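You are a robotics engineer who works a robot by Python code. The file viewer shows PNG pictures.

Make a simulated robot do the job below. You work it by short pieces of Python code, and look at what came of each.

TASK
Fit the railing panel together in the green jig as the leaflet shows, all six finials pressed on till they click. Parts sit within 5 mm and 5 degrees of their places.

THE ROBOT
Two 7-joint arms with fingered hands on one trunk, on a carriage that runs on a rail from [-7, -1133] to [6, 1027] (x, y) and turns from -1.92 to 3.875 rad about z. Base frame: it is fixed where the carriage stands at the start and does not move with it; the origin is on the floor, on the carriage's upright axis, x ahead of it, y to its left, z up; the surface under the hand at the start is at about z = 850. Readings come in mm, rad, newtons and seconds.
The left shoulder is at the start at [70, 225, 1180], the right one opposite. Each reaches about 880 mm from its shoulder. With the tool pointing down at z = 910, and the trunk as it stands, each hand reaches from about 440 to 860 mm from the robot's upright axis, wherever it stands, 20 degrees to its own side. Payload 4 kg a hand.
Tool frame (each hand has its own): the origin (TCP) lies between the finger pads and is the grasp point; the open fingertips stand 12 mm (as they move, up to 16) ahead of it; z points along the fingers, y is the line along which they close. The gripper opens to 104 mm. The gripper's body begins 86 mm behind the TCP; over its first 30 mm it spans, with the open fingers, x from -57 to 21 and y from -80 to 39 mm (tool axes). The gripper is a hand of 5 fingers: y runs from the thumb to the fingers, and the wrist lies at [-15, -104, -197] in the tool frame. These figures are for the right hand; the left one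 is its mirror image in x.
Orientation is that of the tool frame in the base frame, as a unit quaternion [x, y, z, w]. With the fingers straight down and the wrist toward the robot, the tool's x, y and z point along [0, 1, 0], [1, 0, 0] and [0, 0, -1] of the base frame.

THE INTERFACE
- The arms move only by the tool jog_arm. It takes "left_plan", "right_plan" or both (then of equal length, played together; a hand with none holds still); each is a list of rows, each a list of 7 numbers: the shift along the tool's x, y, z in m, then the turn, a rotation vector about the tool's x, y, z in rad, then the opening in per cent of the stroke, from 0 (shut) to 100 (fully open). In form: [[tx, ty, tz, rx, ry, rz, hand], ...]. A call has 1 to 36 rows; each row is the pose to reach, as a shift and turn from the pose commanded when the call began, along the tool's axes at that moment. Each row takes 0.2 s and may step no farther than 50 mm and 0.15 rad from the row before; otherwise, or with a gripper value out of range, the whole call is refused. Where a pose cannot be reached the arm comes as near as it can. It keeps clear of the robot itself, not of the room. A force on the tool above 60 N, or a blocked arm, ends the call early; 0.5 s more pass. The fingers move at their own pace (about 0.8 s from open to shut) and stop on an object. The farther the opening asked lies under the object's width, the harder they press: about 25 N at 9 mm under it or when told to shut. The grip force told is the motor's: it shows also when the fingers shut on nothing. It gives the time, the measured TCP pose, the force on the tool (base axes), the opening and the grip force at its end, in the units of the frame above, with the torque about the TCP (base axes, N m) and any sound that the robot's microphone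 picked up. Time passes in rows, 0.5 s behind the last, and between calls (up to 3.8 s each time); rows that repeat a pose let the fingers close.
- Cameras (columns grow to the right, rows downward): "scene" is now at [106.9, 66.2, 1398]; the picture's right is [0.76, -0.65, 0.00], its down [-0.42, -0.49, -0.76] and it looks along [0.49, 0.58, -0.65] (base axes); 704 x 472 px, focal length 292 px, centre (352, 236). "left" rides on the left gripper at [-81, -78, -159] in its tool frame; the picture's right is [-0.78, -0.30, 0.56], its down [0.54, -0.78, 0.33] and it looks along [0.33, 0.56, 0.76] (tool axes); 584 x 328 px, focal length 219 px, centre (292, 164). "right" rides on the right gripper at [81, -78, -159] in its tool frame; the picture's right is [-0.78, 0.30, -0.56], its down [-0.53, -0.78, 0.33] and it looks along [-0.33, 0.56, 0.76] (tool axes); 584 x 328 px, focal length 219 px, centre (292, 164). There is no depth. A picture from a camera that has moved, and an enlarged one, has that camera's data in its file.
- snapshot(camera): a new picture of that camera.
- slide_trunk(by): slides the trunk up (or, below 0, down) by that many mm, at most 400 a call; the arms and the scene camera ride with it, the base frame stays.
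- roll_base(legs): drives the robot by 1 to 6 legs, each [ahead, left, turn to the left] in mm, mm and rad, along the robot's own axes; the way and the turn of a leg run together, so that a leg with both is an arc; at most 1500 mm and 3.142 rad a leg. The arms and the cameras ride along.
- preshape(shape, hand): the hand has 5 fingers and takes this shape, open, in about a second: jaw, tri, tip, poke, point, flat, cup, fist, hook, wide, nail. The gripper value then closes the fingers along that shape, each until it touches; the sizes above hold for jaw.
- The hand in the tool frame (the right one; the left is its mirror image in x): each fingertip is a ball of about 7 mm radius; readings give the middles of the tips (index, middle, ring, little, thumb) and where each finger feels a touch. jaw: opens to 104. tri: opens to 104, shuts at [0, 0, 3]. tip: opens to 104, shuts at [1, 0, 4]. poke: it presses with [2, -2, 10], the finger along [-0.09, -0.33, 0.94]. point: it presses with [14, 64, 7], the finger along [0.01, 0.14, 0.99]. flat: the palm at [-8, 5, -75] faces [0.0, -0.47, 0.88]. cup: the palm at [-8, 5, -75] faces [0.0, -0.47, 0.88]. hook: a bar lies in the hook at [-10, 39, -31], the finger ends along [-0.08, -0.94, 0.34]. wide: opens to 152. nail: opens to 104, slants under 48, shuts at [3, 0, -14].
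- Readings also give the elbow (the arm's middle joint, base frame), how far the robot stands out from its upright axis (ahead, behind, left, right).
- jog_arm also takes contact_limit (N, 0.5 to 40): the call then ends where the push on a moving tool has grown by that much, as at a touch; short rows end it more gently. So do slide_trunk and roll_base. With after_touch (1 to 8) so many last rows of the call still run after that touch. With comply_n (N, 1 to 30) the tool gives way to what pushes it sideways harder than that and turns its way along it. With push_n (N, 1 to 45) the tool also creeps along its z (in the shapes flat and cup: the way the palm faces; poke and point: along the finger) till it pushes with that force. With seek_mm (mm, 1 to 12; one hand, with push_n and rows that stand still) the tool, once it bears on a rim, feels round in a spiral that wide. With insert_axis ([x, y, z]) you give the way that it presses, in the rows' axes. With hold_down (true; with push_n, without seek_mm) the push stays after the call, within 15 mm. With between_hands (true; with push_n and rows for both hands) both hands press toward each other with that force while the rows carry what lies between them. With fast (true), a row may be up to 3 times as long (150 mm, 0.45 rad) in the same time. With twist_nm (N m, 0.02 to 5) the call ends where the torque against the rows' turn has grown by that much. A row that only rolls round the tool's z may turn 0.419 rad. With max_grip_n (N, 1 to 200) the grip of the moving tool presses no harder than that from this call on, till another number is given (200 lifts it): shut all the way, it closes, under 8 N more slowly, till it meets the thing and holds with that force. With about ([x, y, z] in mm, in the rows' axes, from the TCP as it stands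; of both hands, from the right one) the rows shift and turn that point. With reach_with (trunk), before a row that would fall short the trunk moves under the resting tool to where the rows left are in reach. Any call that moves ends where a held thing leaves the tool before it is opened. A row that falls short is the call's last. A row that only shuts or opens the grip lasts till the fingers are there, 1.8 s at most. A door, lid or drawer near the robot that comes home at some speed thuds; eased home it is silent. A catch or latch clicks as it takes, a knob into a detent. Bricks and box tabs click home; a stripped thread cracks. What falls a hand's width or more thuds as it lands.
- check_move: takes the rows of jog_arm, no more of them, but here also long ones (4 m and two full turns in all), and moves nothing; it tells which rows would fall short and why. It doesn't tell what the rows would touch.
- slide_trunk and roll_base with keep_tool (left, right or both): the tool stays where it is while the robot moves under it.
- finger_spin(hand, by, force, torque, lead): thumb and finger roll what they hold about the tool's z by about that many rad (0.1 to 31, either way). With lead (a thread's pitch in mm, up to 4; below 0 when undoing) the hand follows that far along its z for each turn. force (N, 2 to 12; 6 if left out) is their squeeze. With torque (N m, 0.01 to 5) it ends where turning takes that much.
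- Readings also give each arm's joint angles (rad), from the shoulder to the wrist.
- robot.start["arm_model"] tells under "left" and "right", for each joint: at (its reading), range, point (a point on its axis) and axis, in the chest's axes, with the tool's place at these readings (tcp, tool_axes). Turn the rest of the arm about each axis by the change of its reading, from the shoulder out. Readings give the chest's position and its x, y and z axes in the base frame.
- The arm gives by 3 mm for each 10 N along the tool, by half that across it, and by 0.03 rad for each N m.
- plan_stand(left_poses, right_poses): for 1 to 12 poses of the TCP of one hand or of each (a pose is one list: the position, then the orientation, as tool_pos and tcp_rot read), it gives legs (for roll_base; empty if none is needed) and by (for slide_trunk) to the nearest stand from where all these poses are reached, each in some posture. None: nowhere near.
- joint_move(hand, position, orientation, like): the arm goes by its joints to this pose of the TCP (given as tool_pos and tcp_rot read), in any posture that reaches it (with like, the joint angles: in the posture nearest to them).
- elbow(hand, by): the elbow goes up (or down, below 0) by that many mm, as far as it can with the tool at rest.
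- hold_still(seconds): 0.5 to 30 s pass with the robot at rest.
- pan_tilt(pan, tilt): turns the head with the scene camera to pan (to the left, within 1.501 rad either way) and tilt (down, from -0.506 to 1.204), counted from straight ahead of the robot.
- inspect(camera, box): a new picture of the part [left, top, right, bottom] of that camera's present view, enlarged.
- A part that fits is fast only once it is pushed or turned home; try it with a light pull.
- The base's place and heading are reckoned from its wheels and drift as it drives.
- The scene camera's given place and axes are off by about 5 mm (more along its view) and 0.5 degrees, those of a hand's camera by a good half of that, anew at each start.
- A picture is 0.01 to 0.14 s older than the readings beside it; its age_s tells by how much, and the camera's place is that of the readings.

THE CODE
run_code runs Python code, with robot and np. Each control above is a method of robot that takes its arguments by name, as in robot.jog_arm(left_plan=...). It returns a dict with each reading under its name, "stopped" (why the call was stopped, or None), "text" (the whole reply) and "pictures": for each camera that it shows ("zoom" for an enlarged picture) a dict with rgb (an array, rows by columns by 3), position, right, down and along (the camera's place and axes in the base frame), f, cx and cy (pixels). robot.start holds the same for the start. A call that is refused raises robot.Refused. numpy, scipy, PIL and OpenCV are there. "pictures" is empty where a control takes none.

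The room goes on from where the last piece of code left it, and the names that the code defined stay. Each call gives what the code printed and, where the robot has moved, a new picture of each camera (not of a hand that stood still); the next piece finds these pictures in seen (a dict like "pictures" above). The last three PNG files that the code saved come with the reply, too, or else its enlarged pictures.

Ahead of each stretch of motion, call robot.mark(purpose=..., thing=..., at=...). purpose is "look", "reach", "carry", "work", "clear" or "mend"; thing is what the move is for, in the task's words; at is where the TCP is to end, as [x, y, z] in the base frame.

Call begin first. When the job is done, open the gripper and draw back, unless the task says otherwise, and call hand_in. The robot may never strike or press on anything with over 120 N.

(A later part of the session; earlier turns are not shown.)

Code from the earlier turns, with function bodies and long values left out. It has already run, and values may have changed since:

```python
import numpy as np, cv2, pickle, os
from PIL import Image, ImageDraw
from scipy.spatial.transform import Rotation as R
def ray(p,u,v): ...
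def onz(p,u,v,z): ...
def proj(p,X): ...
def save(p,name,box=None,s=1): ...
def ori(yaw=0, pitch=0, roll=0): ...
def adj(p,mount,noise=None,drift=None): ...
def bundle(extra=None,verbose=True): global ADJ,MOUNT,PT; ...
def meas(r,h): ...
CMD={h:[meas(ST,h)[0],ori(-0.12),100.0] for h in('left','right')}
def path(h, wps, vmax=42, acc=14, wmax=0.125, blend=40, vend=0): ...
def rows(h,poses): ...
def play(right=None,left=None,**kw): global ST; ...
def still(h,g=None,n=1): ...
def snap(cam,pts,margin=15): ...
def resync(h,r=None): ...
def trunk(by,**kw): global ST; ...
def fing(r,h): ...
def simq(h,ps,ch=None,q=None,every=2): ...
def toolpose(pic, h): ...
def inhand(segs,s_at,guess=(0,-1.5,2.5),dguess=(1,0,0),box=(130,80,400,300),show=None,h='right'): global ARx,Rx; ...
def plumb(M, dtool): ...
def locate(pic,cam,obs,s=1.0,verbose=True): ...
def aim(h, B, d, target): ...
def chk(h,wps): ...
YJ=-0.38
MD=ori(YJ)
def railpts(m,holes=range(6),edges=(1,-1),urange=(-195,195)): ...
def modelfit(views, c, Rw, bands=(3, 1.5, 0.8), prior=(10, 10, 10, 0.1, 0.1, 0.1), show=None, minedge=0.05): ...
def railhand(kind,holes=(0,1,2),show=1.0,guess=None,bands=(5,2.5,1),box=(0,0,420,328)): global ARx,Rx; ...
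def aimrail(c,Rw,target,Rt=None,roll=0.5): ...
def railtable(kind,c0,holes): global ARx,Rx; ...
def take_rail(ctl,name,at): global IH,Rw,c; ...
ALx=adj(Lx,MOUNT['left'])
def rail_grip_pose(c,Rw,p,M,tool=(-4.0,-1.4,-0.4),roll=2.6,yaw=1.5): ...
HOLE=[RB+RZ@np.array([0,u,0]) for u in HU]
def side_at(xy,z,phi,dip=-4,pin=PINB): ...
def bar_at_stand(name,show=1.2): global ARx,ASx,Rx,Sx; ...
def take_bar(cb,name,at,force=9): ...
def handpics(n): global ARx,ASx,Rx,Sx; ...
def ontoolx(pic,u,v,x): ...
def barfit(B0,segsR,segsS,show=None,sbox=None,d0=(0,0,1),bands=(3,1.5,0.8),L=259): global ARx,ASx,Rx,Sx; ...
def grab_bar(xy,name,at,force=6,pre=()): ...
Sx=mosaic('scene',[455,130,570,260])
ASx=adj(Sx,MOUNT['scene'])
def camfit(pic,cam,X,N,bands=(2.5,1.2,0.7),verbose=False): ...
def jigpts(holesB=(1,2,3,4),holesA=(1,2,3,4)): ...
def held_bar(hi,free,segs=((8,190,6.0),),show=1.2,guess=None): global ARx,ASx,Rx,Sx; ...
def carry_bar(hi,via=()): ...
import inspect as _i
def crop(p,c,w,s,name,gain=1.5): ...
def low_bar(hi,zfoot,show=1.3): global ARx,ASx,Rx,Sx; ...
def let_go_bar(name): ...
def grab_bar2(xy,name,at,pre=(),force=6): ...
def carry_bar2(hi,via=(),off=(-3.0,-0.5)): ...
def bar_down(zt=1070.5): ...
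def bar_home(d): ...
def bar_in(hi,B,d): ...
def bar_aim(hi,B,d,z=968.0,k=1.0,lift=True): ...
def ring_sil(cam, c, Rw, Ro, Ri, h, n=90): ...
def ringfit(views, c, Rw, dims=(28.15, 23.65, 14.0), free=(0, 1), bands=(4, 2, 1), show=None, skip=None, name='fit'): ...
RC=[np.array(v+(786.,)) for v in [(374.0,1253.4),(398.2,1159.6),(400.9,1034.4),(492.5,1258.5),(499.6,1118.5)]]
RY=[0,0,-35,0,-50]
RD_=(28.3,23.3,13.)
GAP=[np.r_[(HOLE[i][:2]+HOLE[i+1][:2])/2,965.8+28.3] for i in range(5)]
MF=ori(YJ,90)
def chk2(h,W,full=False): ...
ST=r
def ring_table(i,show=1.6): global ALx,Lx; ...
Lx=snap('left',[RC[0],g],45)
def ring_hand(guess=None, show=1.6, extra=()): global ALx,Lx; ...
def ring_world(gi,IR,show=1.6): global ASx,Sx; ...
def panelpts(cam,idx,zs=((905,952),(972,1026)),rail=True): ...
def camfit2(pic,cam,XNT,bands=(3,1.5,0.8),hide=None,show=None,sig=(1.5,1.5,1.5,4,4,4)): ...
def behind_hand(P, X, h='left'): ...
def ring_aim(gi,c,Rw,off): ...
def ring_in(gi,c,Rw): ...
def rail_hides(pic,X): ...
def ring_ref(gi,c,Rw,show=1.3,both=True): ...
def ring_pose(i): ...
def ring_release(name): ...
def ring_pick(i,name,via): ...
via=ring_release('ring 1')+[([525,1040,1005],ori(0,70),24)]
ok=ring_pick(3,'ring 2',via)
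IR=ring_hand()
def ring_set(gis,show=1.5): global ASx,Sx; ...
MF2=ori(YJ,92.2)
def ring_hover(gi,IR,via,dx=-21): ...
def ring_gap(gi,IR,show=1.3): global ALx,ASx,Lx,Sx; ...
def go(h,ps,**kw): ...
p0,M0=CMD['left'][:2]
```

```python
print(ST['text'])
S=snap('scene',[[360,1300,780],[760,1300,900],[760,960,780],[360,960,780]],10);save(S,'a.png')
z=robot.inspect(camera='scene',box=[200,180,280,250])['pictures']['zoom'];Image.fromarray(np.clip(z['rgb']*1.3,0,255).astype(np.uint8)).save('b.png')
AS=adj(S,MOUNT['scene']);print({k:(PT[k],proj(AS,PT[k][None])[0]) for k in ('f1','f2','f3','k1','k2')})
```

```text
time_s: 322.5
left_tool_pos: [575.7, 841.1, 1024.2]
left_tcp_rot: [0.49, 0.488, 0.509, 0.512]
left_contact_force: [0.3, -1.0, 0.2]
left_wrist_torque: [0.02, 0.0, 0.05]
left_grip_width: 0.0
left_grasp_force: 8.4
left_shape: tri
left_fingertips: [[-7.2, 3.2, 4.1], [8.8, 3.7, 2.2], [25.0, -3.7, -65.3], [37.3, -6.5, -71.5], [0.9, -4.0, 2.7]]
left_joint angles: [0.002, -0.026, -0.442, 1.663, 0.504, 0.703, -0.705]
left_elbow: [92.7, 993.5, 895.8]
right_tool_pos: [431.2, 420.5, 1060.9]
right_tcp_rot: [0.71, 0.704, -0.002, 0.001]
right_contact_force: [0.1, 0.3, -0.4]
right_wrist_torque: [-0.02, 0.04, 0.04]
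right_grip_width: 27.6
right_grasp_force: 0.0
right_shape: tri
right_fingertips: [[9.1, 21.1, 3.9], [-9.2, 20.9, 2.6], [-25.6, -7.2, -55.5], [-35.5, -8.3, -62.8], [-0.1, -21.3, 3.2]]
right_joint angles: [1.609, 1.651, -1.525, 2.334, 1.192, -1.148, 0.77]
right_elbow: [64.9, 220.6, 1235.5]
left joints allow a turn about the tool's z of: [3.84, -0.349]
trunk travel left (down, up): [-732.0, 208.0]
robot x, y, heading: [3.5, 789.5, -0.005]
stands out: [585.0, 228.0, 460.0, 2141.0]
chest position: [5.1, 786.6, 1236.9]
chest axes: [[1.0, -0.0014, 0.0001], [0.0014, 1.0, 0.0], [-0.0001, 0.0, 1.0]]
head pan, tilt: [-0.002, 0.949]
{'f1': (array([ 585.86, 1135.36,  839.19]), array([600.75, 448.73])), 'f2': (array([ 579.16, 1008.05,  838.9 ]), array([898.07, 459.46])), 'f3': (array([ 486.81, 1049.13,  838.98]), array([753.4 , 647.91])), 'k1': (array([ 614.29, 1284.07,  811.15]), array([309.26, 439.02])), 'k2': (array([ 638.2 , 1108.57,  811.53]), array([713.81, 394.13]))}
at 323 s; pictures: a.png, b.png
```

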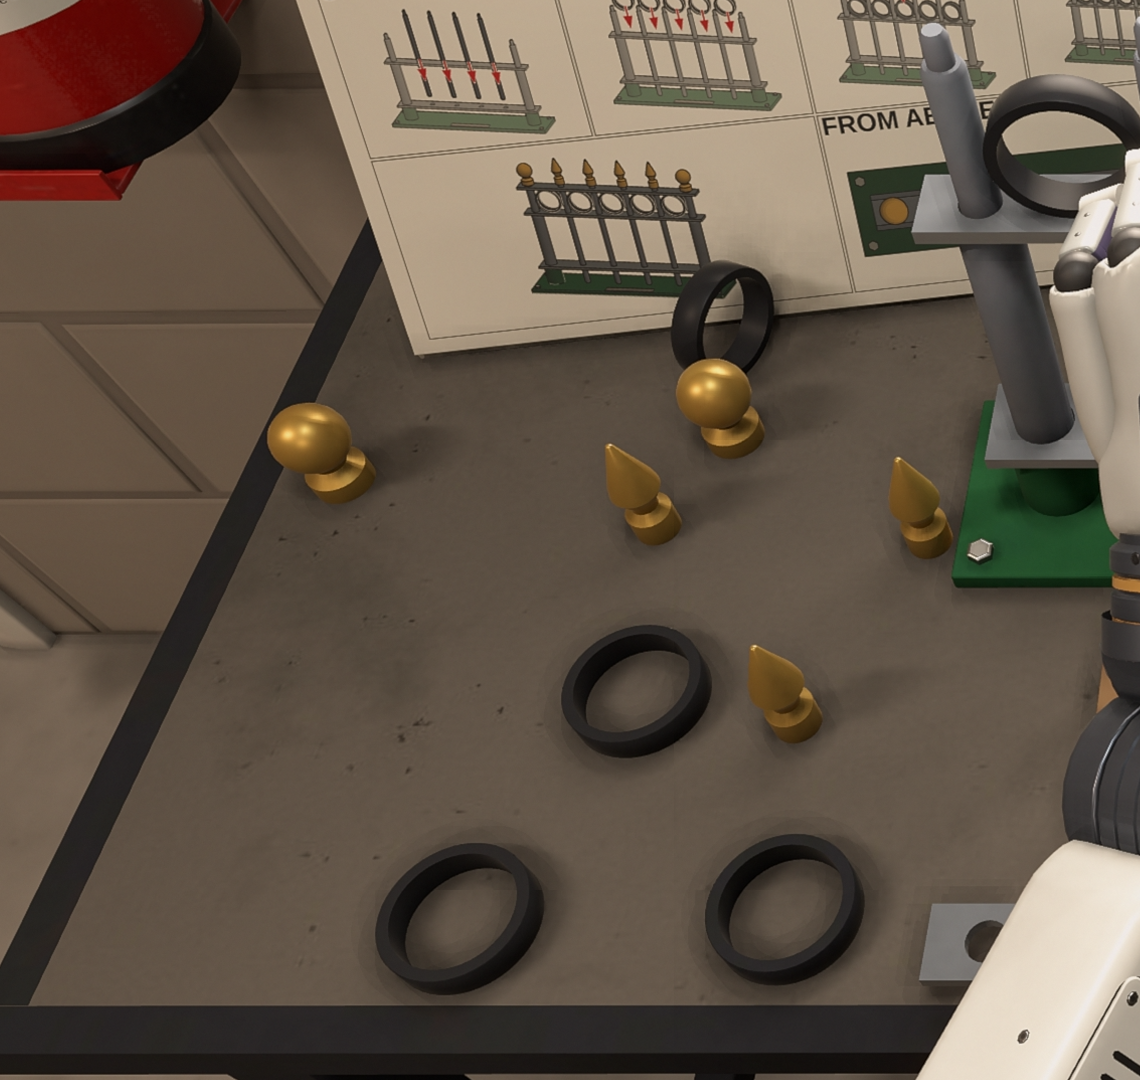

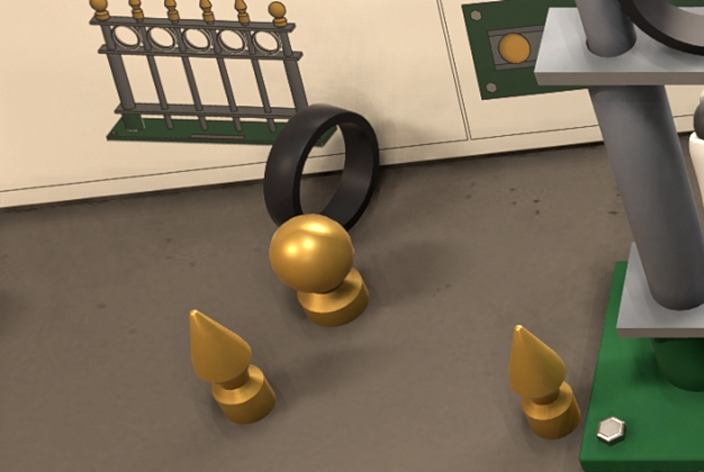

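```python
best=[]
for yaw in (35,45,55,65):
    for dx in (-4,0,4):
        c0=onz(AS,722,320,807.8) if 'onz' in globals() else None
        c0=np.array(c0)+[dx,0,0]
        def skip(p,X):
            uv=proj(p,X);return np.hypot(uv[:,0]-714,uv[:,1]-394)<44
        c,Rw,_,info=ringfit([AS],c0,ori(yaw,90),RD_,free=(0,1,4),bands=(4,2,1,0.7),skip=skip)
        best.append((info[0][0]*info[0][1],c,Rw))
best.sort(key=lambda b:-b[0]);
for b in best[:4]: print(b[0],b[1],np.degrees(np.arctan2(b[2][1,2],b[2][0,2])))
c,Rw,_,info=ringfit([AS],best[0][1],best[0][2],RD_,free=(0,1,3,4),bands=(1,0.7),skip=skip,show=1.4);print(c,Rw[:,2],info);FR=(c,Rw)
print('leaflet foot',onz(AS,417,354,779.8),onz(AS,970,296,779.8))
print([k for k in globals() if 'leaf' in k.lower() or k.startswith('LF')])
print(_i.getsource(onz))
```

```text
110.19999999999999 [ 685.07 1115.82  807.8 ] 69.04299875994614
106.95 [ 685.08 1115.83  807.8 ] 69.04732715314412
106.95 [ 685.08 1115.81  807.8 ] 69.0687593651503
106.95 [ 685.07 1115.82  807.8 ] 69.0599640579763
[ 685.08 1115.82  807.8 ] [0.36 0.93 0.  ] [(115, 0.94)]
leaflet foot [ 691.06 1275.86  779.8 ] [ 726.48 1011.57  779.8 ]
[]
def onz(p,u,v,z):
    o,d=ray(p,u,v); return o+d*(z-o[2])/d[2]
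at 323 s; pictures: fit0.png
```

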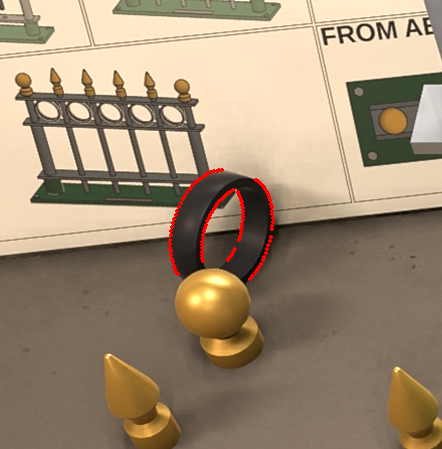

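```python
base=adj(robot.snapshot(camera='scene')['pictures']['scene'],MOUNT['scene'])
BL=onz(AS,417,354,779.8);BR=onz(AS,970,296,779.8);e=(BR-BL)/np.linalg.norm(BR-BL)
o,dv=ray(base,147.5,97.5);t=(BL-o)@e/(dv@e);TL=o+dv*t;up=(TL-BL)/np.linalg.norm(TL-BL);nL=np.cross(e,up);nL*=-np.sign(nL[0]);print(TL,up,nL,np.degrees(np.arccos(up[2])))
LEAF=(BL,nL)
cF=FR[0];a=FR[1][:,2];yawF=np.degrees(np.arctan2(a[1],a[0]))
def hand_balls(h,p,M):
    sx=1 if h=='left' else -1
    L_=[('wrist',[15*sx,-104,-197],60),('cam',[-81*sx,-78,-159],30),('cam2',[-50*sx,-95,-180],25),('palm',[15*sx,-20,-100],48),('idxPIP',[-9*sx,48,-42],11),('midPIP',[9*sx,50,-42],11),('litPIP',[45*sx,25,-50],13),('thumb',[0,-42,-30],16)]
    return [(n,p+M@np.array(c,float),r_) for n,c,r_ in L_]
def clear(h,ps,top=1050,extra=()):
    out={}
    for p,M,*_ in ps:
        for n,c,r_ in hand_balls(h,p,M):
            D={'leaf':(c-BL)@nL-r_ if c[1]>820 and c[2]<1130 else 999}
            q=np.array([601,np.clip(c[1],590,955),np.clip(c[2],790,top)]);D['panel']=np.linalg.norm(c-q)-r_-8
            q=np.array([np.clip(c[0],586,616),np.clip(c[1],574,971),np.clip(c[2],790,1028 if top>1050 else 966)]);D['rail']=np.linalg.norm(c-q)-r_
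            for k,(q,rr) in extra: D[k]=np.linalg.norm(c-q)-r_-rr
            for k,v in D.items():
                if v<out.get(k,(999,))[0]: out[k]=(round(float(v),1),n)
    return out
for tilt in (0,12,20):
    M=ori(yawF)@R.from_rotvec([0,-np.radians(tilt),0]).as_matrix()
    g=cF-M[:,2]*(24.7+3.5)+M[:,1]*0.5
    print(tilt,g,M[:,2],clear('left',[(g,M)],extra=[('k2',(PT['k2'],16))]),chk2('left',[([540,960,1030],ori(0,80)),([610,1130,960],M),(g-M[:,2]*40,M),(g,M)]))
```

```text
[ 841.31 1295.99 1039.47] [0.5  0.07 0.86] [-0.86 -0.11  0.5 ] 30.277106360843838
0 [ 685.25 1116.29  836.  ] [ 0.  0. -1.] {'leaf': (35.1, 'idxPIP'), 'panel': (9.0, 'wrist'), 'rail': (27.6, 'wrist'), 'k2': (38.6, 'thumb')} every row is in reach
12 [ 679.78 1118.38  835.38] [ 0.19 -0.07 -0.98] {'leaf': (46.5, 'idxPIP'), 'panel': (18.8, 'wrist'), 'rail': (31.7, 'wrist'), 'k2': (31.2, 'thumb')} every row is in reach
20 [ 676.25 1119.74  834.3 ] [ 0.32 -0.12 -0.94] {'leaf': (53.1, 'idxPIP'), 'panel': (36.0, 'wrist'), 'rail': (36.9, 'wrist'), 'k2': (26.1, 'thumb')} every row is in reach
at 323 s; pictures: scene
```

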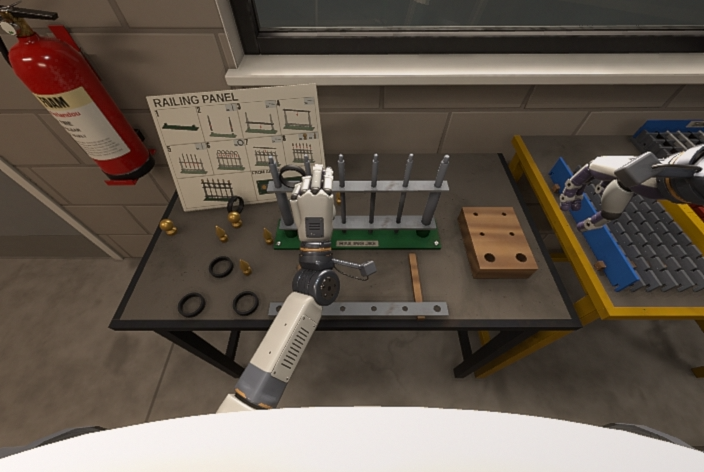

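```python
MS=ori(yawF)@R.from_rotvec([0,-np.radians(18),0]).as_matrix()
gS=cF-MS[:,2]*(24.7+3.5)+MS[:,1]*1.0
robot.mark(purpose='mend',thing='ring 2',at=gS.tolist())
W=[([535,880,1026],MF2,10),([530,1050,1000],ori(15,55),28),(gS-MS[:,2]*85+[-10,0,0],MS,30),(gS-MS[:,2]*30,MS,30,18)]
ps=path('left',W,vmax=40,acc=11,wmax=0.12);print(len(ps),clear('left',ps));q=simq('left',ps,every=5)
r=go('left',ps);fing(r,'left')
def ring_stand(c,Rw,show=1.4,free=(0,1,3,4)):
    global Lx,ALx
    p,M=meas(ST,'left');Lx=snap('left',[c,p],50);ALx=adj(Lx,MOUNT['left']);p,M=toolpose(Lx,'left')
    c,Rw,_,info=ringfit([ALx],c,Rw,RD_,free=free,bands=(4,2,1,0.7),show=show)
    print('ring',c,'tool',M.T@(c-p),'axis in tool',M.T@Rw[:,2],info);return c,Rw
c,Rw=ring_stand(*FR,free=(0,1,2,3,4))
```

```text
26 {'leaf': (72.8, 'idxPIP'), 'panel': (24.4, 'cam'), 'rail': (28.9, 'thumb')}
5 [ 534.  910. 1021.] [-0.2   0.02 -0.32  1.93  0.58  0.53 -0.74] 0.0 elbow [  26. 1013.  900.] wrist [329. 915. 932.]
10 [ 531. 1038. 1001.] [-0.22 -0.38  0.17  2.25  0.12 -0.32 -0.43] 0.0 elbow [ 26. 888. 923.] wrist [ 312.  999. 1019.]
15 [ 573. 1080.  968.] [ 0.06 -0.38  0.21  2.12 -0.56 -0.76  0.35] 0.0 elbow [114. 889. 922.] wrist [ 383. 1001. 1055.]
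20 [ 626. 1117.  928.] [ 0.48 -0.37  0.43  1.78 -0.74 -1.2   0.65] 0.0 elbow [238. 897. 961.] wrist [ 496. 1037. 1091.]
25 [ 665. 1124.  870.] [ 0.61 -0.3   0.52  1.46 -0.78 -1.19  0.84] 0.0 elbow [276. 919. 978.] wrist [ 558. 1053. 1053.]
26 [ 669. 1123.  863.] [ 0.61 -0.3   0.52  1.44 -0.78 -1.17  0.86] 0.0 elbow [277. 921. 978.] wrist [ 561. 1053. 1046.]
left t 329.1 pos [ 668.5 1121.8  862.8] err [-0.14 -1.39 -0.35] rot err mrad [ 5.05 -3.36 -3.56] F [0.6, -0.5, 0.4] T [0.01, 0.01, -0.02] w 30.8 grip 0.1 stop None
    {"left joints allow a turn about the tool's z of": [0.349, -1.745]}
   tips [[-8.6, 22.3, 4.2], [9.3, 23.5, 4.0], [24.8, -7.5, -55.0], [37.7, -8.1, -63.1], [0.4, -22.7, 3.3]] touch None meanF None
ring [ 684.73 1115.11  810.92] tool [-0.84 -1.95 54.63] axis in tool [ 0.    1.   -0.01] [(104, 0.72)]
at 329 s; pictures: scene, left, fit0.png
```

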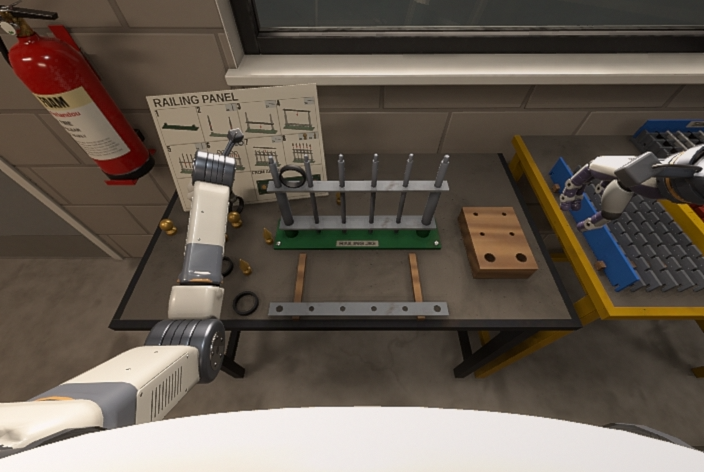

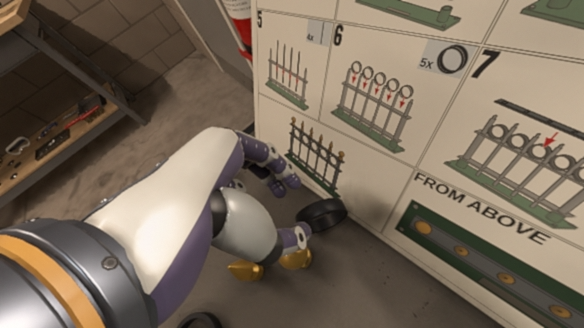

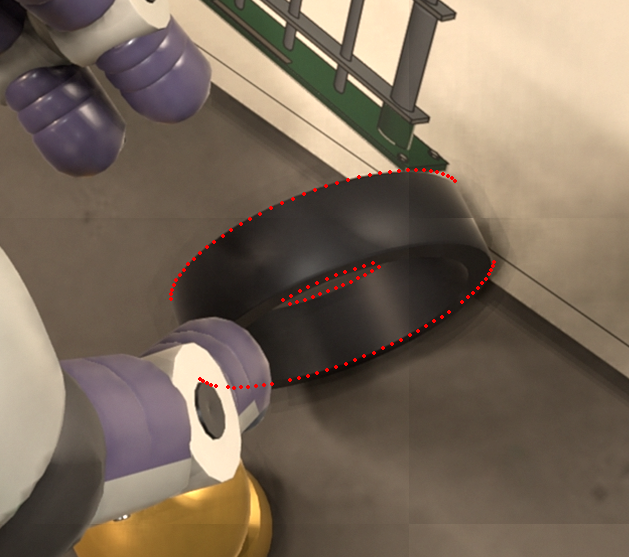

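```python
p0,M=CMD['left'][:2]
g=p0+M@np.array([-0.8,-1.4,28.4])
r=go('left',path('left',[(g,M,24,8)],acc=5),contact_limit=3)
r=play(left=still('left',0,2),max_grip_n=7);fing(r,'left')
def ring_stand(c,Rw,show=1.4,free=(0,1,2,3,4)):
    global Lx,ALx
    p,M=meas(ST,'left');Lx=snap('left',[c,p],50);ALx=adj(Lx,MOUNT['left']);p,M=toolpose(Lx,'left')
    def skip(pic,X): return ((X-p)@M)[:,0]>6
    c,Rw,_,info=ringfit([ALx],c,Rw,RD_,free=free,bands=(3,1.5,0.7),show=show,skip=skip)
    print('ring',c,'tool',M.T@(c-p),'axis in tool',M.T@Rw[:,2],info);return c,Rw
c,Rw=ring_stand(c,Rw)
```

```text
left t 330.8 pos [ 676.7 1117.8  835.6] err [-0.34 -0.67 -0.79] rot err mrad [ 6.58 -5.98 -3.55] F [-0.1, 0.4, -1.1] T [-0.01, 0.02, 0.01] w 23.7 grip 0.0 stop None
    {"left joints allow a turn about the tool's z of": [0.349, -1.571]}
left t 332.2 pos [ 676.4 1117.9  835.4] err [-0.64 -0.57 -0.99] rot err mrad [ 6.22 -7.92 -3.5 ] F [0.4, 0.5, 0.2] T [0.01, -0.05, 0.02] w 7.4 grip 7.2 stop None
    {'left_mean force': [-0.08, 0.04, 0.1], 'left_touch': [[-9.4, 5.6, 4.3], [8.5, 7.6, 3.8], None, None, [1.0, -7.0, 4.1]], "left joints allow a turn about the tool's z of": [0.349, -1.571]}
   tips [[-9.3, 11.3, 5.2], [8.9, 12.5, 3.6], [23.4, -6.7, -59.2], [35.9, -7.9, -65.9], [-0.7, -13.8, 3.2]] touch [[-9.4, 5.6, 4.3], [8.5, 7.6, 3.8], None, None, [1.0, -7.0, 4.1]] meanF [-0.08, 0.04, 0.1]
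ring [ 679.79 1106.08  834.47] tool [-5.34 -9.67  2.37] axis in tool [-0.08  1.    0.01] [(68, 0.63)]
at 332 s; pictures: scene, left, fit0.png
```

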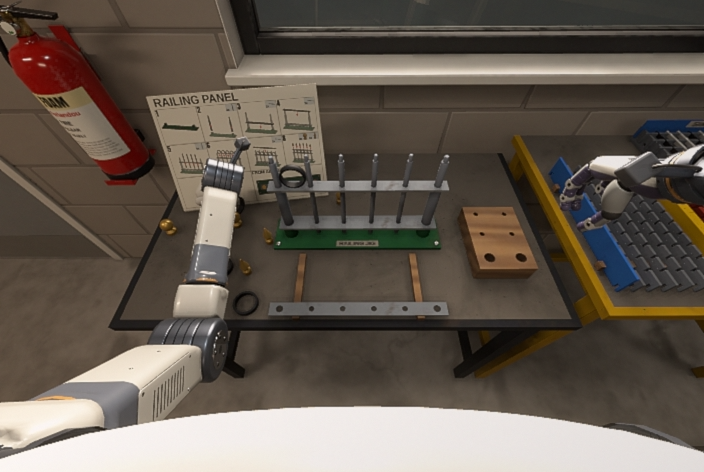

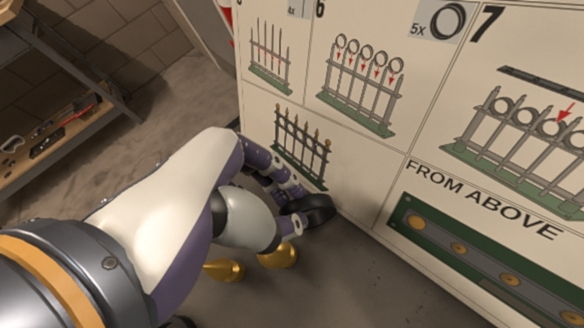

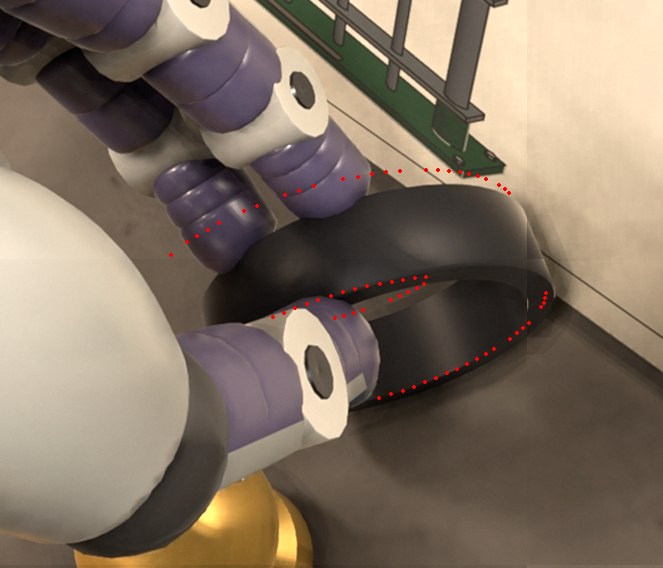

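```python
robot.mark(purpose='carry',thing='ring 2',at=(GAP[1]+[0,0,28]).tolist())
p0,M=CMD['left'][:2]
r=go('left',path('left',[(p0+[0,0,30],M,0,9)],acc=5));fing(r,'left')
RT=np.array([[1,0,0],[0,0,1],[0,-1,0.]])  # ring frame in the tool for the top pinch: its axis along tool y
def ring_top(ct=(-0.3,-0.5,26.5),show=1.4,bands=(2,1,0.7)):
    global Lx,ALx
    p,M=meas(ST,'left');Lx=snap('left',[p+M@np.array(ct),p],50);ALx=adj(Lx,MOUNT['left']);p,M=toolpose(Lx,'left')
    def skip(pic,X):
        Y=(X-p)@M;return (Y[:,0]>4)|((Y[:,1]>0)&(Y[:,0]>-20)&(Y[:,2]<15))
    c,Rw,_,info=ringfit([ALx],p+M@np.array(ct),M@RT,RD_,free=(0,1,2,3,4),bands=bands,show=show,skip=skip)
    print('ring in tool',M.T@(c-p),'axis in tool',np.degrees(M.T@Rw[:,2])[[0,2]],info);return M.T@(c-p),M.T@Rw
IR=ring_top()
```

```text
left t 333.6 pos [ 676.2 1117.9  866.4] err [-0.84 -0.57  0.01] rot err mrad [ 6.58 -5.98 -3.55] F [0.4, -0.2, -0.1] T [0.01, 0.05, 0.01] w 6.9 grip 6.6 stop None
    {'left_touch': [[-9.3, 6.4, 4.3], [8.6, 7.0, 3.8], None, None, [-0.5, -8.2, 2.7]], "left joints allow a turn about the tool's z of": [0.349, -1.745]}
   tips [[-9.3, 11.3, 5.2], [8.3, 11.9, 4.3], [25.1, -5.5, -64.9], [37.3, -6.3, -70.4], [-0.7, -13.8, 3.2]] touch [[-9.3, 6.4, 4.3], [8.6, 7.0, 3.8], None, None, [-0.5, -8.2, 2.7]] meanF None
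ring in tool [ -7.31 -13.16  -3.42] axis in tool [ 1.21 -2.68] [(64, 0.72)]
at 334 s; pictures: scene, left, fit0.png
```

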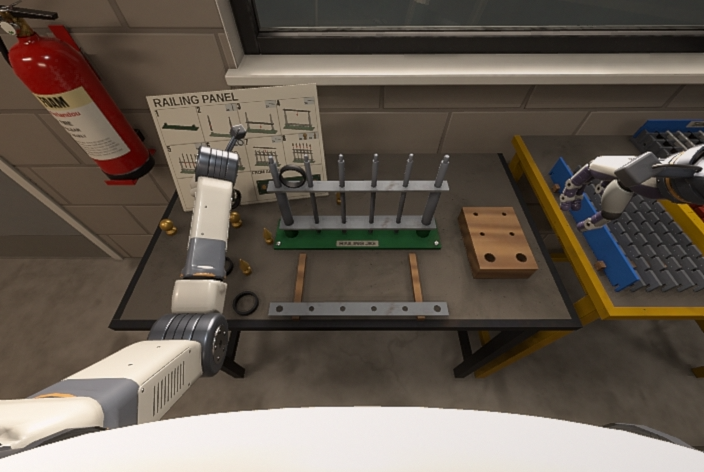

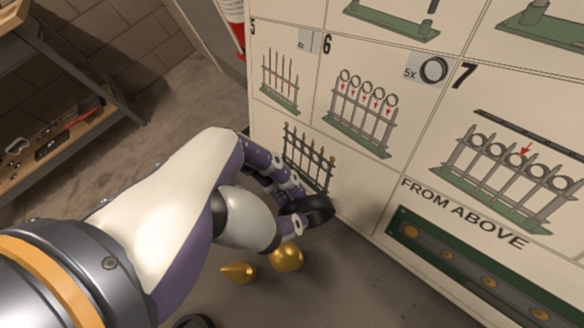

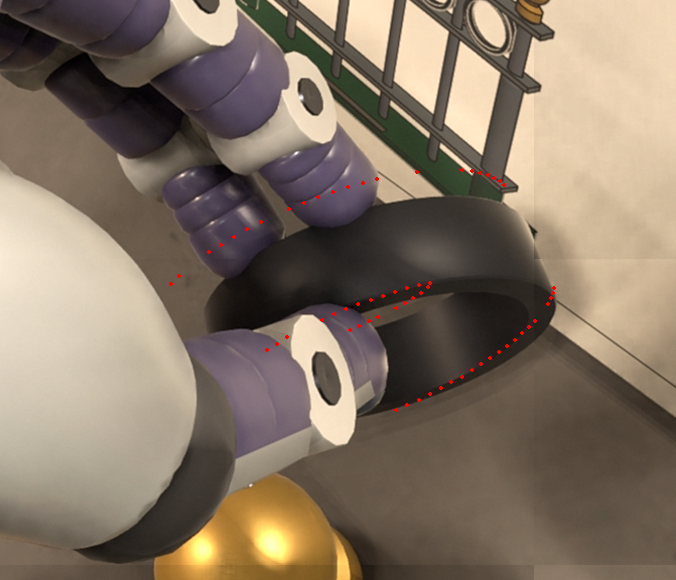

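```python
src=_i.getsource(ringfit).replace("name='fit'):","name='fit',reg=0.01):").replace("z*0.01]","z*reg]");exec(src)
tp=GAP[1]+[0,0,68]-MD@np.array([-0.3,-0.5,28.3])+[1,1,0]
p0,M=CMD['left'][:2]
W=[(p0+[-8,0,45],M,0,16,25),([610,1075,1075],ori(25,4),0),([598,950,1150],MD,0),(tp+[0,10,45],MD,0,None,25),(tp,MD,0,15)]
ps=path('left',W,vmax=34,acc=8,wmax=0.1);print(len(ps),clear('left',ps))
print(min(np.linalg.norm((p+M_@[0,0,28.3])-np.array([602,950,1045])) for p,M_,_ in ps)-28.3-8)
r=go('left',ps);fing(r,'left')
```

```text
27 {'leaf': (71.5, 'idxPIP'), 'panel': (30.8, 'wrist'), 'rail': (58.9, 'wrist')}
29.67759025176494
NOT RUN left hand would fall short: row 15, 16, 17, 18, 19, 20, 21, 22, 23, 24, 25, 26, 27 (row 15: joint 5, 7 at its end (1 is at the shoulder); short by 28.0 mm and 0.105 rad; another posture of the arm reaches the last pose; with reach_with the robot looks for a place from which the rows are in reach)
Traceback (most recent call last):
  File "code130", line 7, in <module>
    r=go('left',ps);fing(r,'left')
                    ~~~~^^^^^^^^^^
  File "code24", line 2, in fing
    def fing(r,h): print('   tips',r[h+'_fingertips'],'touch',r.get(h+'_touch'),'meanF',r.get(h+'_mean force'))
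                                   ~^^^^^^^^^^^^^^^^^
TypeError: 'NoneType' object is not subscriptable
at 334 s; pictures: scene
```

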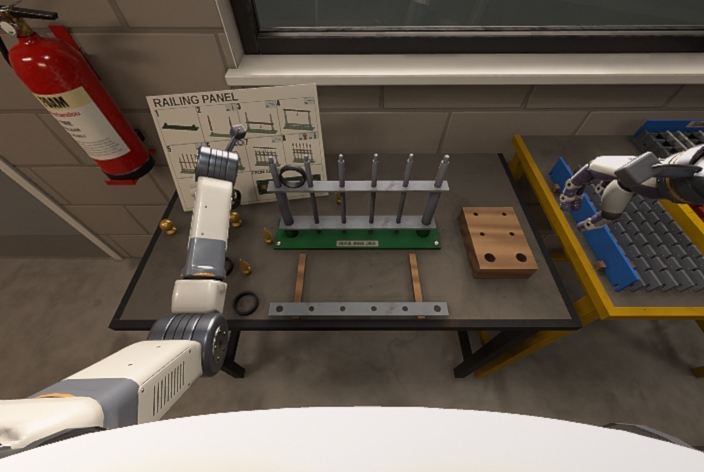

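```python
print(ST['left_joint angles'],ST['left_elbow'])
G=GAP[1]-MD@np.array([-0.3,-0.5,28.3])
routes={'front':[(p0+[-8,0,45],M),([560,1090,980],ori(15,5)),([525,950,1030],MD),(G+[-72,0,8],MD),(G+[0,0,4],MD)],
 'front2':[(p0+[-8,0,45],M),([540,1150,960],ori(0,0)),([520,950,1030],MD),(G+[-72,0,8],MD),(G+[0,0,4],MD)],
 'top2':[(p0+[-8,0,45],M),([540,1150,960],ori(-10,0)),([590,980,1140],ori(-10,0)),(tp+[0,10,45],MD),(tp,MD),(G,MD)],
 'top3':[(p0+[-8,0,45],M),([600,1150,950],ori(-30,0)),([590,980,1140],ori(-20,10)),(tp+[0,10,45],MD),(tp,MD),(G,MD)]}
for k,W in routes.items(): print(k,chk2('left',W,True)[:330])
ps=path('left',routes['front2']);q=simq('left',ps,every=4)
```

```text
[0.522, 0.098, -0.014, 1.412, 2.737, 1.417, -1.892] [261.5, 1043.3, 952.1]
front left hand would fall short: row 2, 3, 4, 5 (row 2: joint 5, 7 at its end (1 is at the shoulder); short by 30.0 mm and 0.227 rad; another posture of the arm reaches the last pose; with reach_with the robot looks for a place from which the rows are in reach)
front2 left hand would fall short: row 2, 3, 4, 5 (row 2: joint 5, 7 at its end (1 is at the shoulder); short by 69.0 mm and 0.611 rad; another posture of the arm reaches the last pose; with reach_with the robot looks for a place from which the rows are in reach)
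top2 left hand would fall short: row 2, 3, 4, 5, 6 (row 2: joint 5, 7 at its end (1 is at the shoulder); short by 79.0 mm and 0.785 rad; another posture of the arm reaches the last pose; with reach_with the robot looks for a place from which the rows are in reach)
top3 left hand would fall short: row 2, 3, 4, 5, 6 (row 2: joint 5, 7 at its end (1 is at the shoulder); short by 55.0 mm and 1.117 rad; another posture of the arm reaches the last pose; with reach_with the robot looks for a place from which the rows are in reach)
4 [ 660. 1121.  915.] [ 0.53  0.13 -0.01  1.57  2.81  1.54 -2.04] 0.0 elbow [ 261. 1056.  956.] wrist [ 549. 1056. 1098.]
8 [ 613. 1132.  933.] [ 0.48 -0.09  0.35  1.79  2.84  1.49 -2.86] 0.0 elbow [248. 987. 945.] wrist [ 493. 1100. 1119.]
12 [ 562. 1145.  952.] [ 0.37  0.04  0.14  1.96  2.84  1.64 -2.98] 21.6 elbow [ 217. 1028.  929.] wrist [ 460. 1066. 1135.]
16 [ 535. 1103.  977.] [ 0.33  0.09 -0.05  2.11  2.84  1.76 -2.98] 29.4 elbow [ 203. 1042.  923.] wrist [ 425. 1014. 1153.]
20 [ 522.  953. 1026.] [ 0.46 -0.09 -0.23  2.17  2.84  1.99 -2.98] 13.4 elbow [243. 975. 944.] wrist [ 407.  928. 1215.]
24 [ 549.  846. 1029.] [ 0.55 -0.27 -0.29  1.97  2.84  1.93 -2.98] 0.1 elbow [262. 917. 969.] wrist [ 444.  861. 1227.]
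27 [ 602.  843. 1026.] [ 0.64 -0.29 -0.22  1.77  2.84  1.82 -2.98] 1.0 elbow [285. 911. 989.] wrist [ 497.  855. 1223.]
at 334 s; pictures: scene
```

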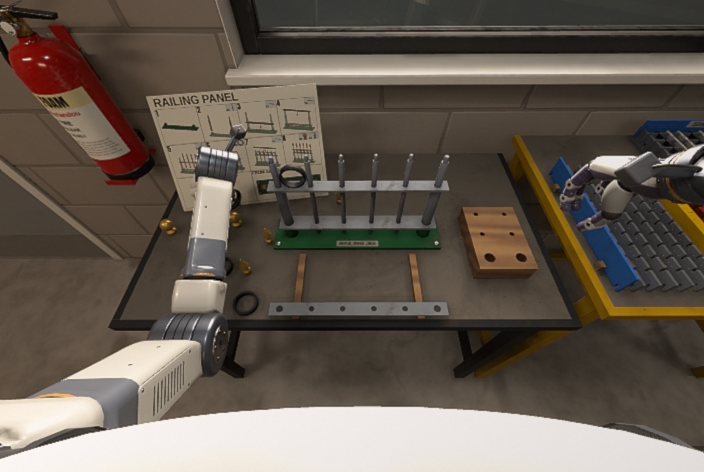

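```python
def Mtilt(yaw,t): return ori(yaw)@R.from_rotvec([0,np.radians(t),0]).as_matrix()
print(Mtilt(0,20)[:,2])
for gi in (1,2,3,4):
    for t in (10,20,28):
        Mt=Mtilt(YJ,t);G=GAP[gi]-Mt@np.array([-0.3,-0.5,28.3])
        W=[(p0+[-8,0,45],M),([590,1085,1040],Mtilt(50,t-10)),([596,950,1140],Mtilt(25,t)),(G+[0,10,110],Mt),(G+[0,0,60],Mt),(G,Mt)]
        print(gi,t,chk2('left',W)[:150])
```

```text
[ 0.    0.34 -0.94]
1 10 left hand would fall short: row 3, 4, 5, 6 (row 3: the arm would meet the robot's body; short by 58.0 mm and 0.175 rad; another posture of the arm rea
1 20 left hand would fall short: row 3, 4, 5 (row 3: joint 6, 7 at its end (1 is at the shoulder); short by 80.0 mm and 0.227 rad; another posture of the a
1 28 left hand would fall short: row 3, 4, 5 (row 3: joint 6, 7 at its end (1 is at the shoulder); short by 101.0 mm and 0.297 rad; another posture of the 
2 10 left hand would fall short: row 3, 4, 5, 6 (row 3: the arm would meet the robot's body; short by 58.0 mm and 0.175 rad; another posture of the arm rea
2 20 left hand would fall short: row 3, 4, 5, 6 (row 3: joint 6, 7 at its end (1 is at the shoulder); short by 80.0 mm and 0.227 rad; another posture of th
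2 28 left hand would fall short: row 3, 4, 5, 6 (row 3: joint 6, 7 at its end (1 is at the shoulder); short by 101.0 mm and 0.297 rad; another posture of t
3 10 left hand would fall short: row 3, 4, 5, 6 (row 3: the arm would meet the robot's body; short by 58.0 mm and 0.175 rad; another posture of the arm rea
3 20 left hand would fall short: row 3, 4, 5, 6 (row 3: joint 6, 7 at its end (1 is at the shoulder); short by 80.0 mm and 0.227 rad; another posture of th
3 28 left hand would fall short: row 3, 4, 5, 6 (row 3: joint 6, 7 at its end (1 is at the shoulder); short by 101.0 mm and 0.297 rad; another posture of t
4 10 left hand would fall short: row 3, 4, 5, 6 (row 3: the arm would meet the robot's body; short by 58.0 mm and 0.175 rad; another posture of the arm rea
4 20 left hand would fall short: row 3, 4, 5, 6 (row 3: joint 6, 7 at its end (1 is at the shoulder); short by 80.0 mm and 0.227 rad; another posture of th
4 28 left hand would fall short: row 3, 4, 5, 6 (row 3: joint 6, 7 at its end (1 is at the shoulder); short by 101.0 mm and 0.297 rad; no clear posture rea
at 334 s; pictures: scene
```

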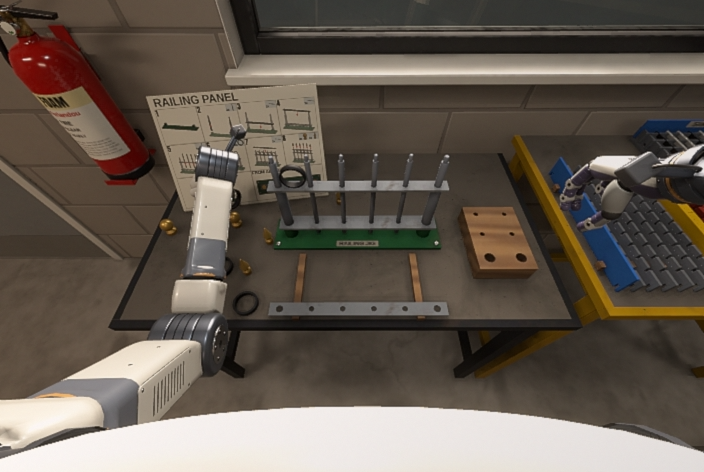

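```python
for t in (14,18,22,26):
  for dz in (38,):
    Mt=Mtilt(YJ,t);G=GAP[1]-Mt@np.array([-0.3,-0.5,28.3])
    W=[(p0+[-8,0,45],M),([570,1080,985],Mtilt(50,t-12)),([530,960,1030],Mtilt(22,t)),(G+[-70,10,dz],Mt),(G+[0,0,dz],Mt),(G,Mt)]
    print(t,dz,chk2('left',W,True)[:300])
ps=path('left',W);q=simq('left',ps,every=4)
```

```text
14 38 left hand would fall short: row 3, 4, 5 (row 3: the arm would meet the robot's body; short by 21.0 mm and 0.087 rad; another posture of the arm reaches the last pose; with reach_with the robot looks for a place from which the rows are in reach)
18 38 left hand would fall short: row 3, 4, 5 (row 3: the arm would meet the robot's body; short by 26.0 mm and 0.105 rad; another posture of the arm reaches the last pose; with reach_with the robot looks for a place from which the rows are in reach)
22 38 left hand would fall short: row 3, 4, 5 (row 3: joint 6, 7 at its end (1 is at the shoulder); short by 31.0 mm and 0.122 rad; another posture of the arm reaches the last pose; with reach_with the robot looks for a place from which the rows are in reach)
26 38 left hand would fall short: row 3, 4, 5 (row 3: joint 6, 7 at its end (1 is at the shoulder); short by 39.0 mm and 0.157 rad; another posture of the arm reaches the last pose; with reach_with the robot looks for a place from which the rows are in reach)
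4 [ 655. 1113.  922.] [ 0.56  0.11 -0.04  1.55  2.75  1.63 -2.03] 0.0 elbow [ 272. 1048.  962.] wrist [ 557. 1040. 1109.]
8 [ 585. 1086.  974.] [ 0.61  0.08 -0.13  1.71  2.61  1.99 -2.49] 0.0 elbow [ 286. 1035.  971.] wrist [ 534.  991. 1170.]
12 [ 544. 1001. 1015.] [ 0.56 -0.19 -0.21  1.86  2.29  1.99 -2.98] 2.9 elbow [268. 944. 965.] wrist [ 483.  893. 1198.]
16 [ 531.  874. 1050.] [ 0.57 -0.19 -0.56  1.91  2.47  1.99 -2.98] 18.8 elbow [269. 935. 968.] wrist [ 425.  791. 1209.]
20 [ 591.  832. 1057.] [ 0.8  -0.22 -0.57  1.63  2.68  1.99 -2.98] 2.6 elbow [ 323.  928. 1019.] wrist [ 486.  760. 1238.]
23 [ 602.  830. 1020.] [ 0.75 -0.2  -0.57  1.58  2.68  1.91 -2.94] 0.0 elbow [ 313.  932. 1007.] wrist [ 497.  758. 1204.]
at 334 s; pictures: scene
```

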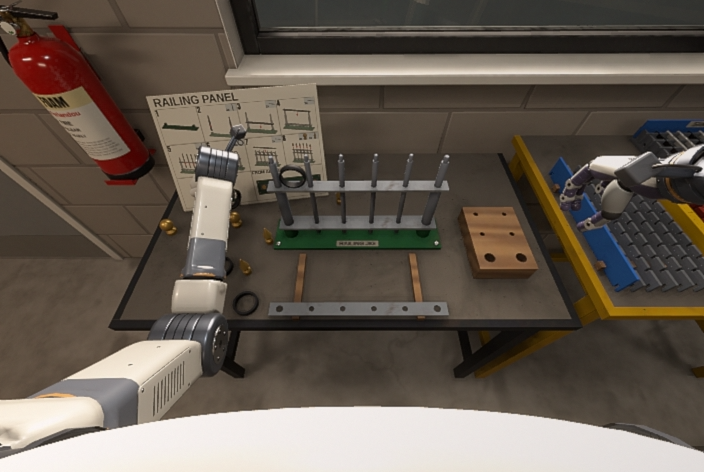

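```python
for up_ in (140,195):
  for gi in (1,2):
    for t in (0,8,14,20):
        Mt=Mtilt(YJ,t);G=GAP[gi]-Mt@np.array([-0.3,-0.5,28.3])
        W=[([620,1060,1110],Mtilt(45,t-8)),([600,950,1135],Mtilt(20,t)),(G+[0,10,105],Mt),(G+[0,0,60],Mt),(G,Mt)]
        W=[(np.array(w[0],float)-[0,0,up_],w[1]) for w in W]
        print(up_,gi,t,chk2('left',W)[:130])
```

```text
140 1 0 left hand would fall short: row 3, 4, 5 (row 3: the arm would meet the robot's body; short by 29.0 mm and 0.105 rad; another postu
140 1 8 every row is in reach
140 1 14 every row is in reach
140 1 20 every row is in reach
140 2 0 left hand would fall short: row 3, 4, 5 (row 3: the arm would meet the robot's body; short by 51.0 mm and 0.105 rad; another postu
140 2 8 every row is in reach
140 2 14 every row is in reach
140 2 20 every row is in reach
195 1 0 left hand would fall short: row 3, 4, 5 (row 3: the arm would meet the robot's body; short by 37.0 mm and 0.14 rad; another postur
195 1 8 every row is in reach
195 1 14 every row is in reach
195 1 20 every row is in reach
195 2 0 left hand would fall short: row 3, 4, 5 (row 3: the arm would meet the robot's body; short by 52.0 mm and 0.105 rad; another postu
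195 2 8 every row is in reach
195 2 14 every row is in reach
195 2 20 every row is in reach
at 334 s; pictures: scene
```

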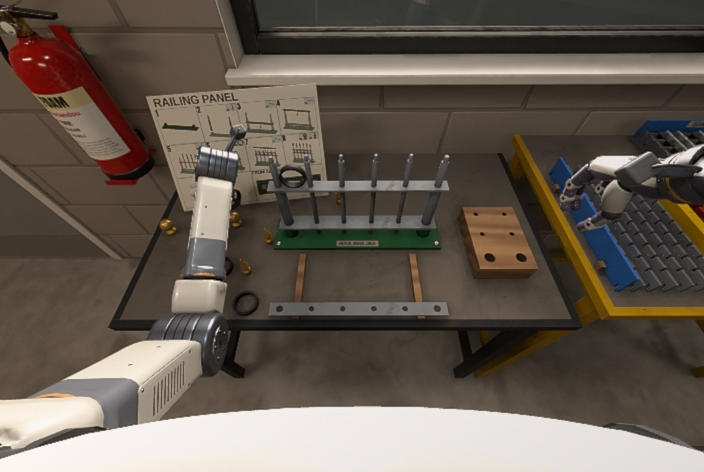

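```python
r=trunk(140);fing(r,'left')
Mt=Mtilt(YJ,12);G=GAP[1]-Mt@np.array([-0.3,-0.5,28.3])
if r.get('left_touch'):
    W=[([630,1065,1105],Mtilt(48,0),0),([600,950,1142],Mtilt(20,12),0),(G+[1,10,108],Mt,0,None,25),(G+[1,1,62],Mt,0,15)]
    ps=path('left',W,vmax=32,acc=7,wmax=0.1);print(len(ps),clear('left',ps),min(np.linalg.norm((p+M_@[0,0,28.3])-np.array([602,950,1045])) for p,M_,_ in ps)-28.3-8)
    r=go('left',ps);fing(r,'left');print(r['left_joint angles'])
```

```text
left t 335.9 pos [ 677.4 1118.6 1006.5] err [0.36 0.13 0.11] rot err mrad [ 5.05 -3.36 -3.56] F [0.8, 0.5, -1.3] T [0.02, -0.01, 0.0] w 6.8 grip 6.8 stop None
    {'left_touch': [[-8.8, 6.2, 4.7], [8.5, 6.6, 3.6], None, None, [-1.3, -8.2, 2.5]]}
right t 335.9 pos [ 431.2  421.5 1200.1] err [1.2 1.5 0.1] rot err mrad [-4.24  1.43 -1.85] F [-0.8, -0.9, 0.4] T [0.04, 0.02, 0.0] w 27.6 grip 0.1 stop None
   tips [[-9.3, 11.3, 5.2], [8.3, 11.9, 4.3], [24.6, -4.0, -65.4], [37.3, -6.3, -70.4], [-1.1, -13.1, 3.3]] touch [[-8.8, 6.2, 4.7], [8.5, 6.6, 3.6], None, None, [-1.3, -8.2, 2.5]] meanF None
22 {'panel': (50.8, 'thumb'), 'rail': (120.3, 'thumb'), 'leaf': (140.8, 'idxPIP')} 30.648110421947692
left t 341.0 pos [ 601.1  837.8 1083.6] err [-1.83 -0.19 -0.24] rot err mrad [ 0.31 -2.22  0.71] F [-0.4, -0.1, -0.5] T [0.0, -0.01, -0.01] w 8.6 grip 7.5 stop None
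    {'left_touch': [[-9.6, 6.0, 3.8], [8.9, 7.4, 4.2], None, None, [-0.8, -8.0, 2.8]], "left joints allow a turn about the tool's z of": [0.0, -0.349]}
   tips [[-9.3, 11.3, 5.2], [8.3, 11.9, 4.3], [24.6, -4.0, -65.4], [37.3, -6.3, -70.4], [-1.1, -13.1, 3.3]] touch [[-9.6, 6.0, 3.8], [8.9, 7.4, 4.2], None, None, [-0.8, -8.0, 2.8]] meanF None
[0.581, -0.113, -0.501, 1.653, 2.859, 1.712, -2.801]
at 341 s; pictures: scene, right, left
```

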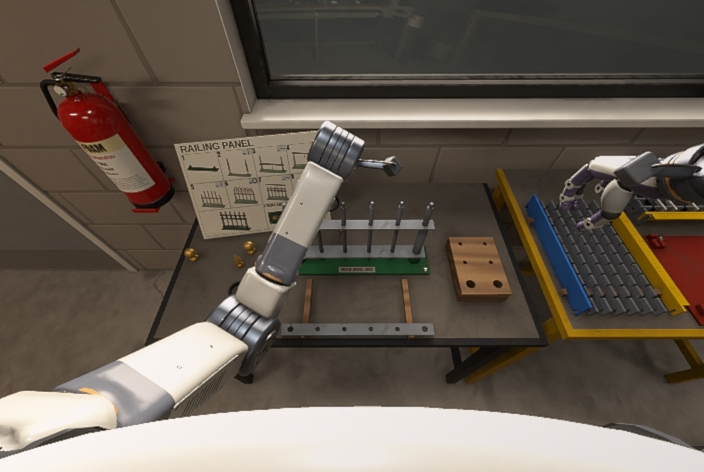

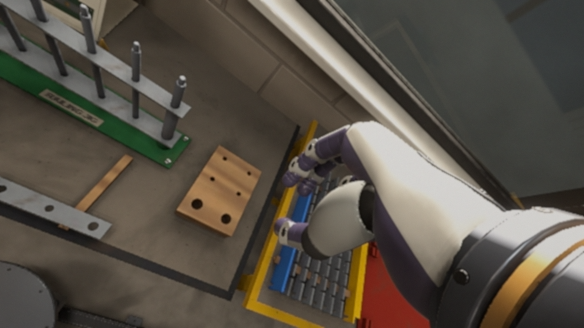

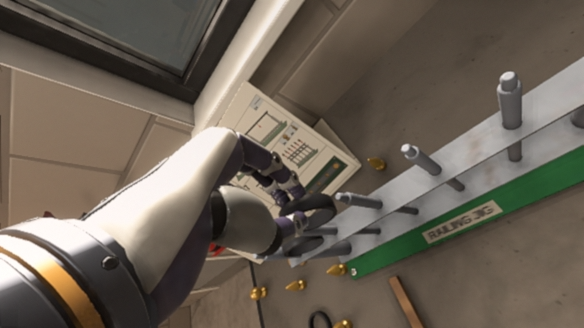

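```python
def hide_top(P,X):
    p,M=meas(ST,'left');o=(P['position']-p)@M;Y=(X-p)@M;bad=np.zeros(len(X),bool)
    for c,r_ in (([0,0,28],32),([0,5,-10],24),([0,20,-35],26),([0,-25,-35],26),([10,-30,-80],45),([15,20,-70],45)):
        c=np.array(c,float);v=Y-o;L_=np.linalg.norm(v,axis=1);v/=L_[:,None];t=v@(c-o);bad|=(np.linalg.norm(o+v*t[:,None]-c,axis=1)<r_)&(t<L_)
    return bad
def ring_topw(gi,ct=(-0.3,-0.5,26.5),show=1.4,reg=0.25):
    global Lx,ALx
    p,M=meas(ST,'left');idx=[gi+1,gi+2,gi+3]
    Lx=snap('left',[p+M@np.array(v) for v in ([30,0,28],[0,15,0],[0,-10,57])]+[HOLE[i]+[0,0,z] for i in idx[:2] for z in(-130,85)],14)
    A0=adj(Lx,MOUNT['left']);ALx=camfit2(Lx,'left',panelpts(A0['position'],idx,zs=((845,900),(972,1028))),hide=hide_top,show=show)
    p,M=toolpose(Lx,'left');c0=p+M@np.array(ct);u=proj(A0,c0[None])[0];o,dv=ray(ALx,*u);c0=o+dv/np.linalg.norm(dv)*np.linalg.norm(c0-A0['position'])
    def skip(pic,X):
        Y=(X-p)@M;return (Y[:,0]>4)|((Y[:,1]>0)&(Y[:,0]>-20)&(Y[:,2]<15))
    c,Rw,_,info=ringfit([ALx],c0,M@RT,RD_,free=(0,1,2,3,4),bands=(2,1,0.7),show=show,skip=skip,reg=reg)
    print('start',c0-GAP[gi],'off',c-GAP[gi],'yaw,tilt',np.degrees([Rw[1,2],Rw[2,2]]),info);return c,Rw
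c,Rw=ring_topw(1)
```

```text
camfit2 left [  2.19  -1.58  -0.72   3.86   6.44 -15.54] 239 0.77
start [ 3.7  -1.49 62.38] off [ 3.05 -0.37 62.32] yaw,tilt [-2.58 -1.89] [(43, 0.7)]
at 341 s; pictures: cam.png, fit0.png
```

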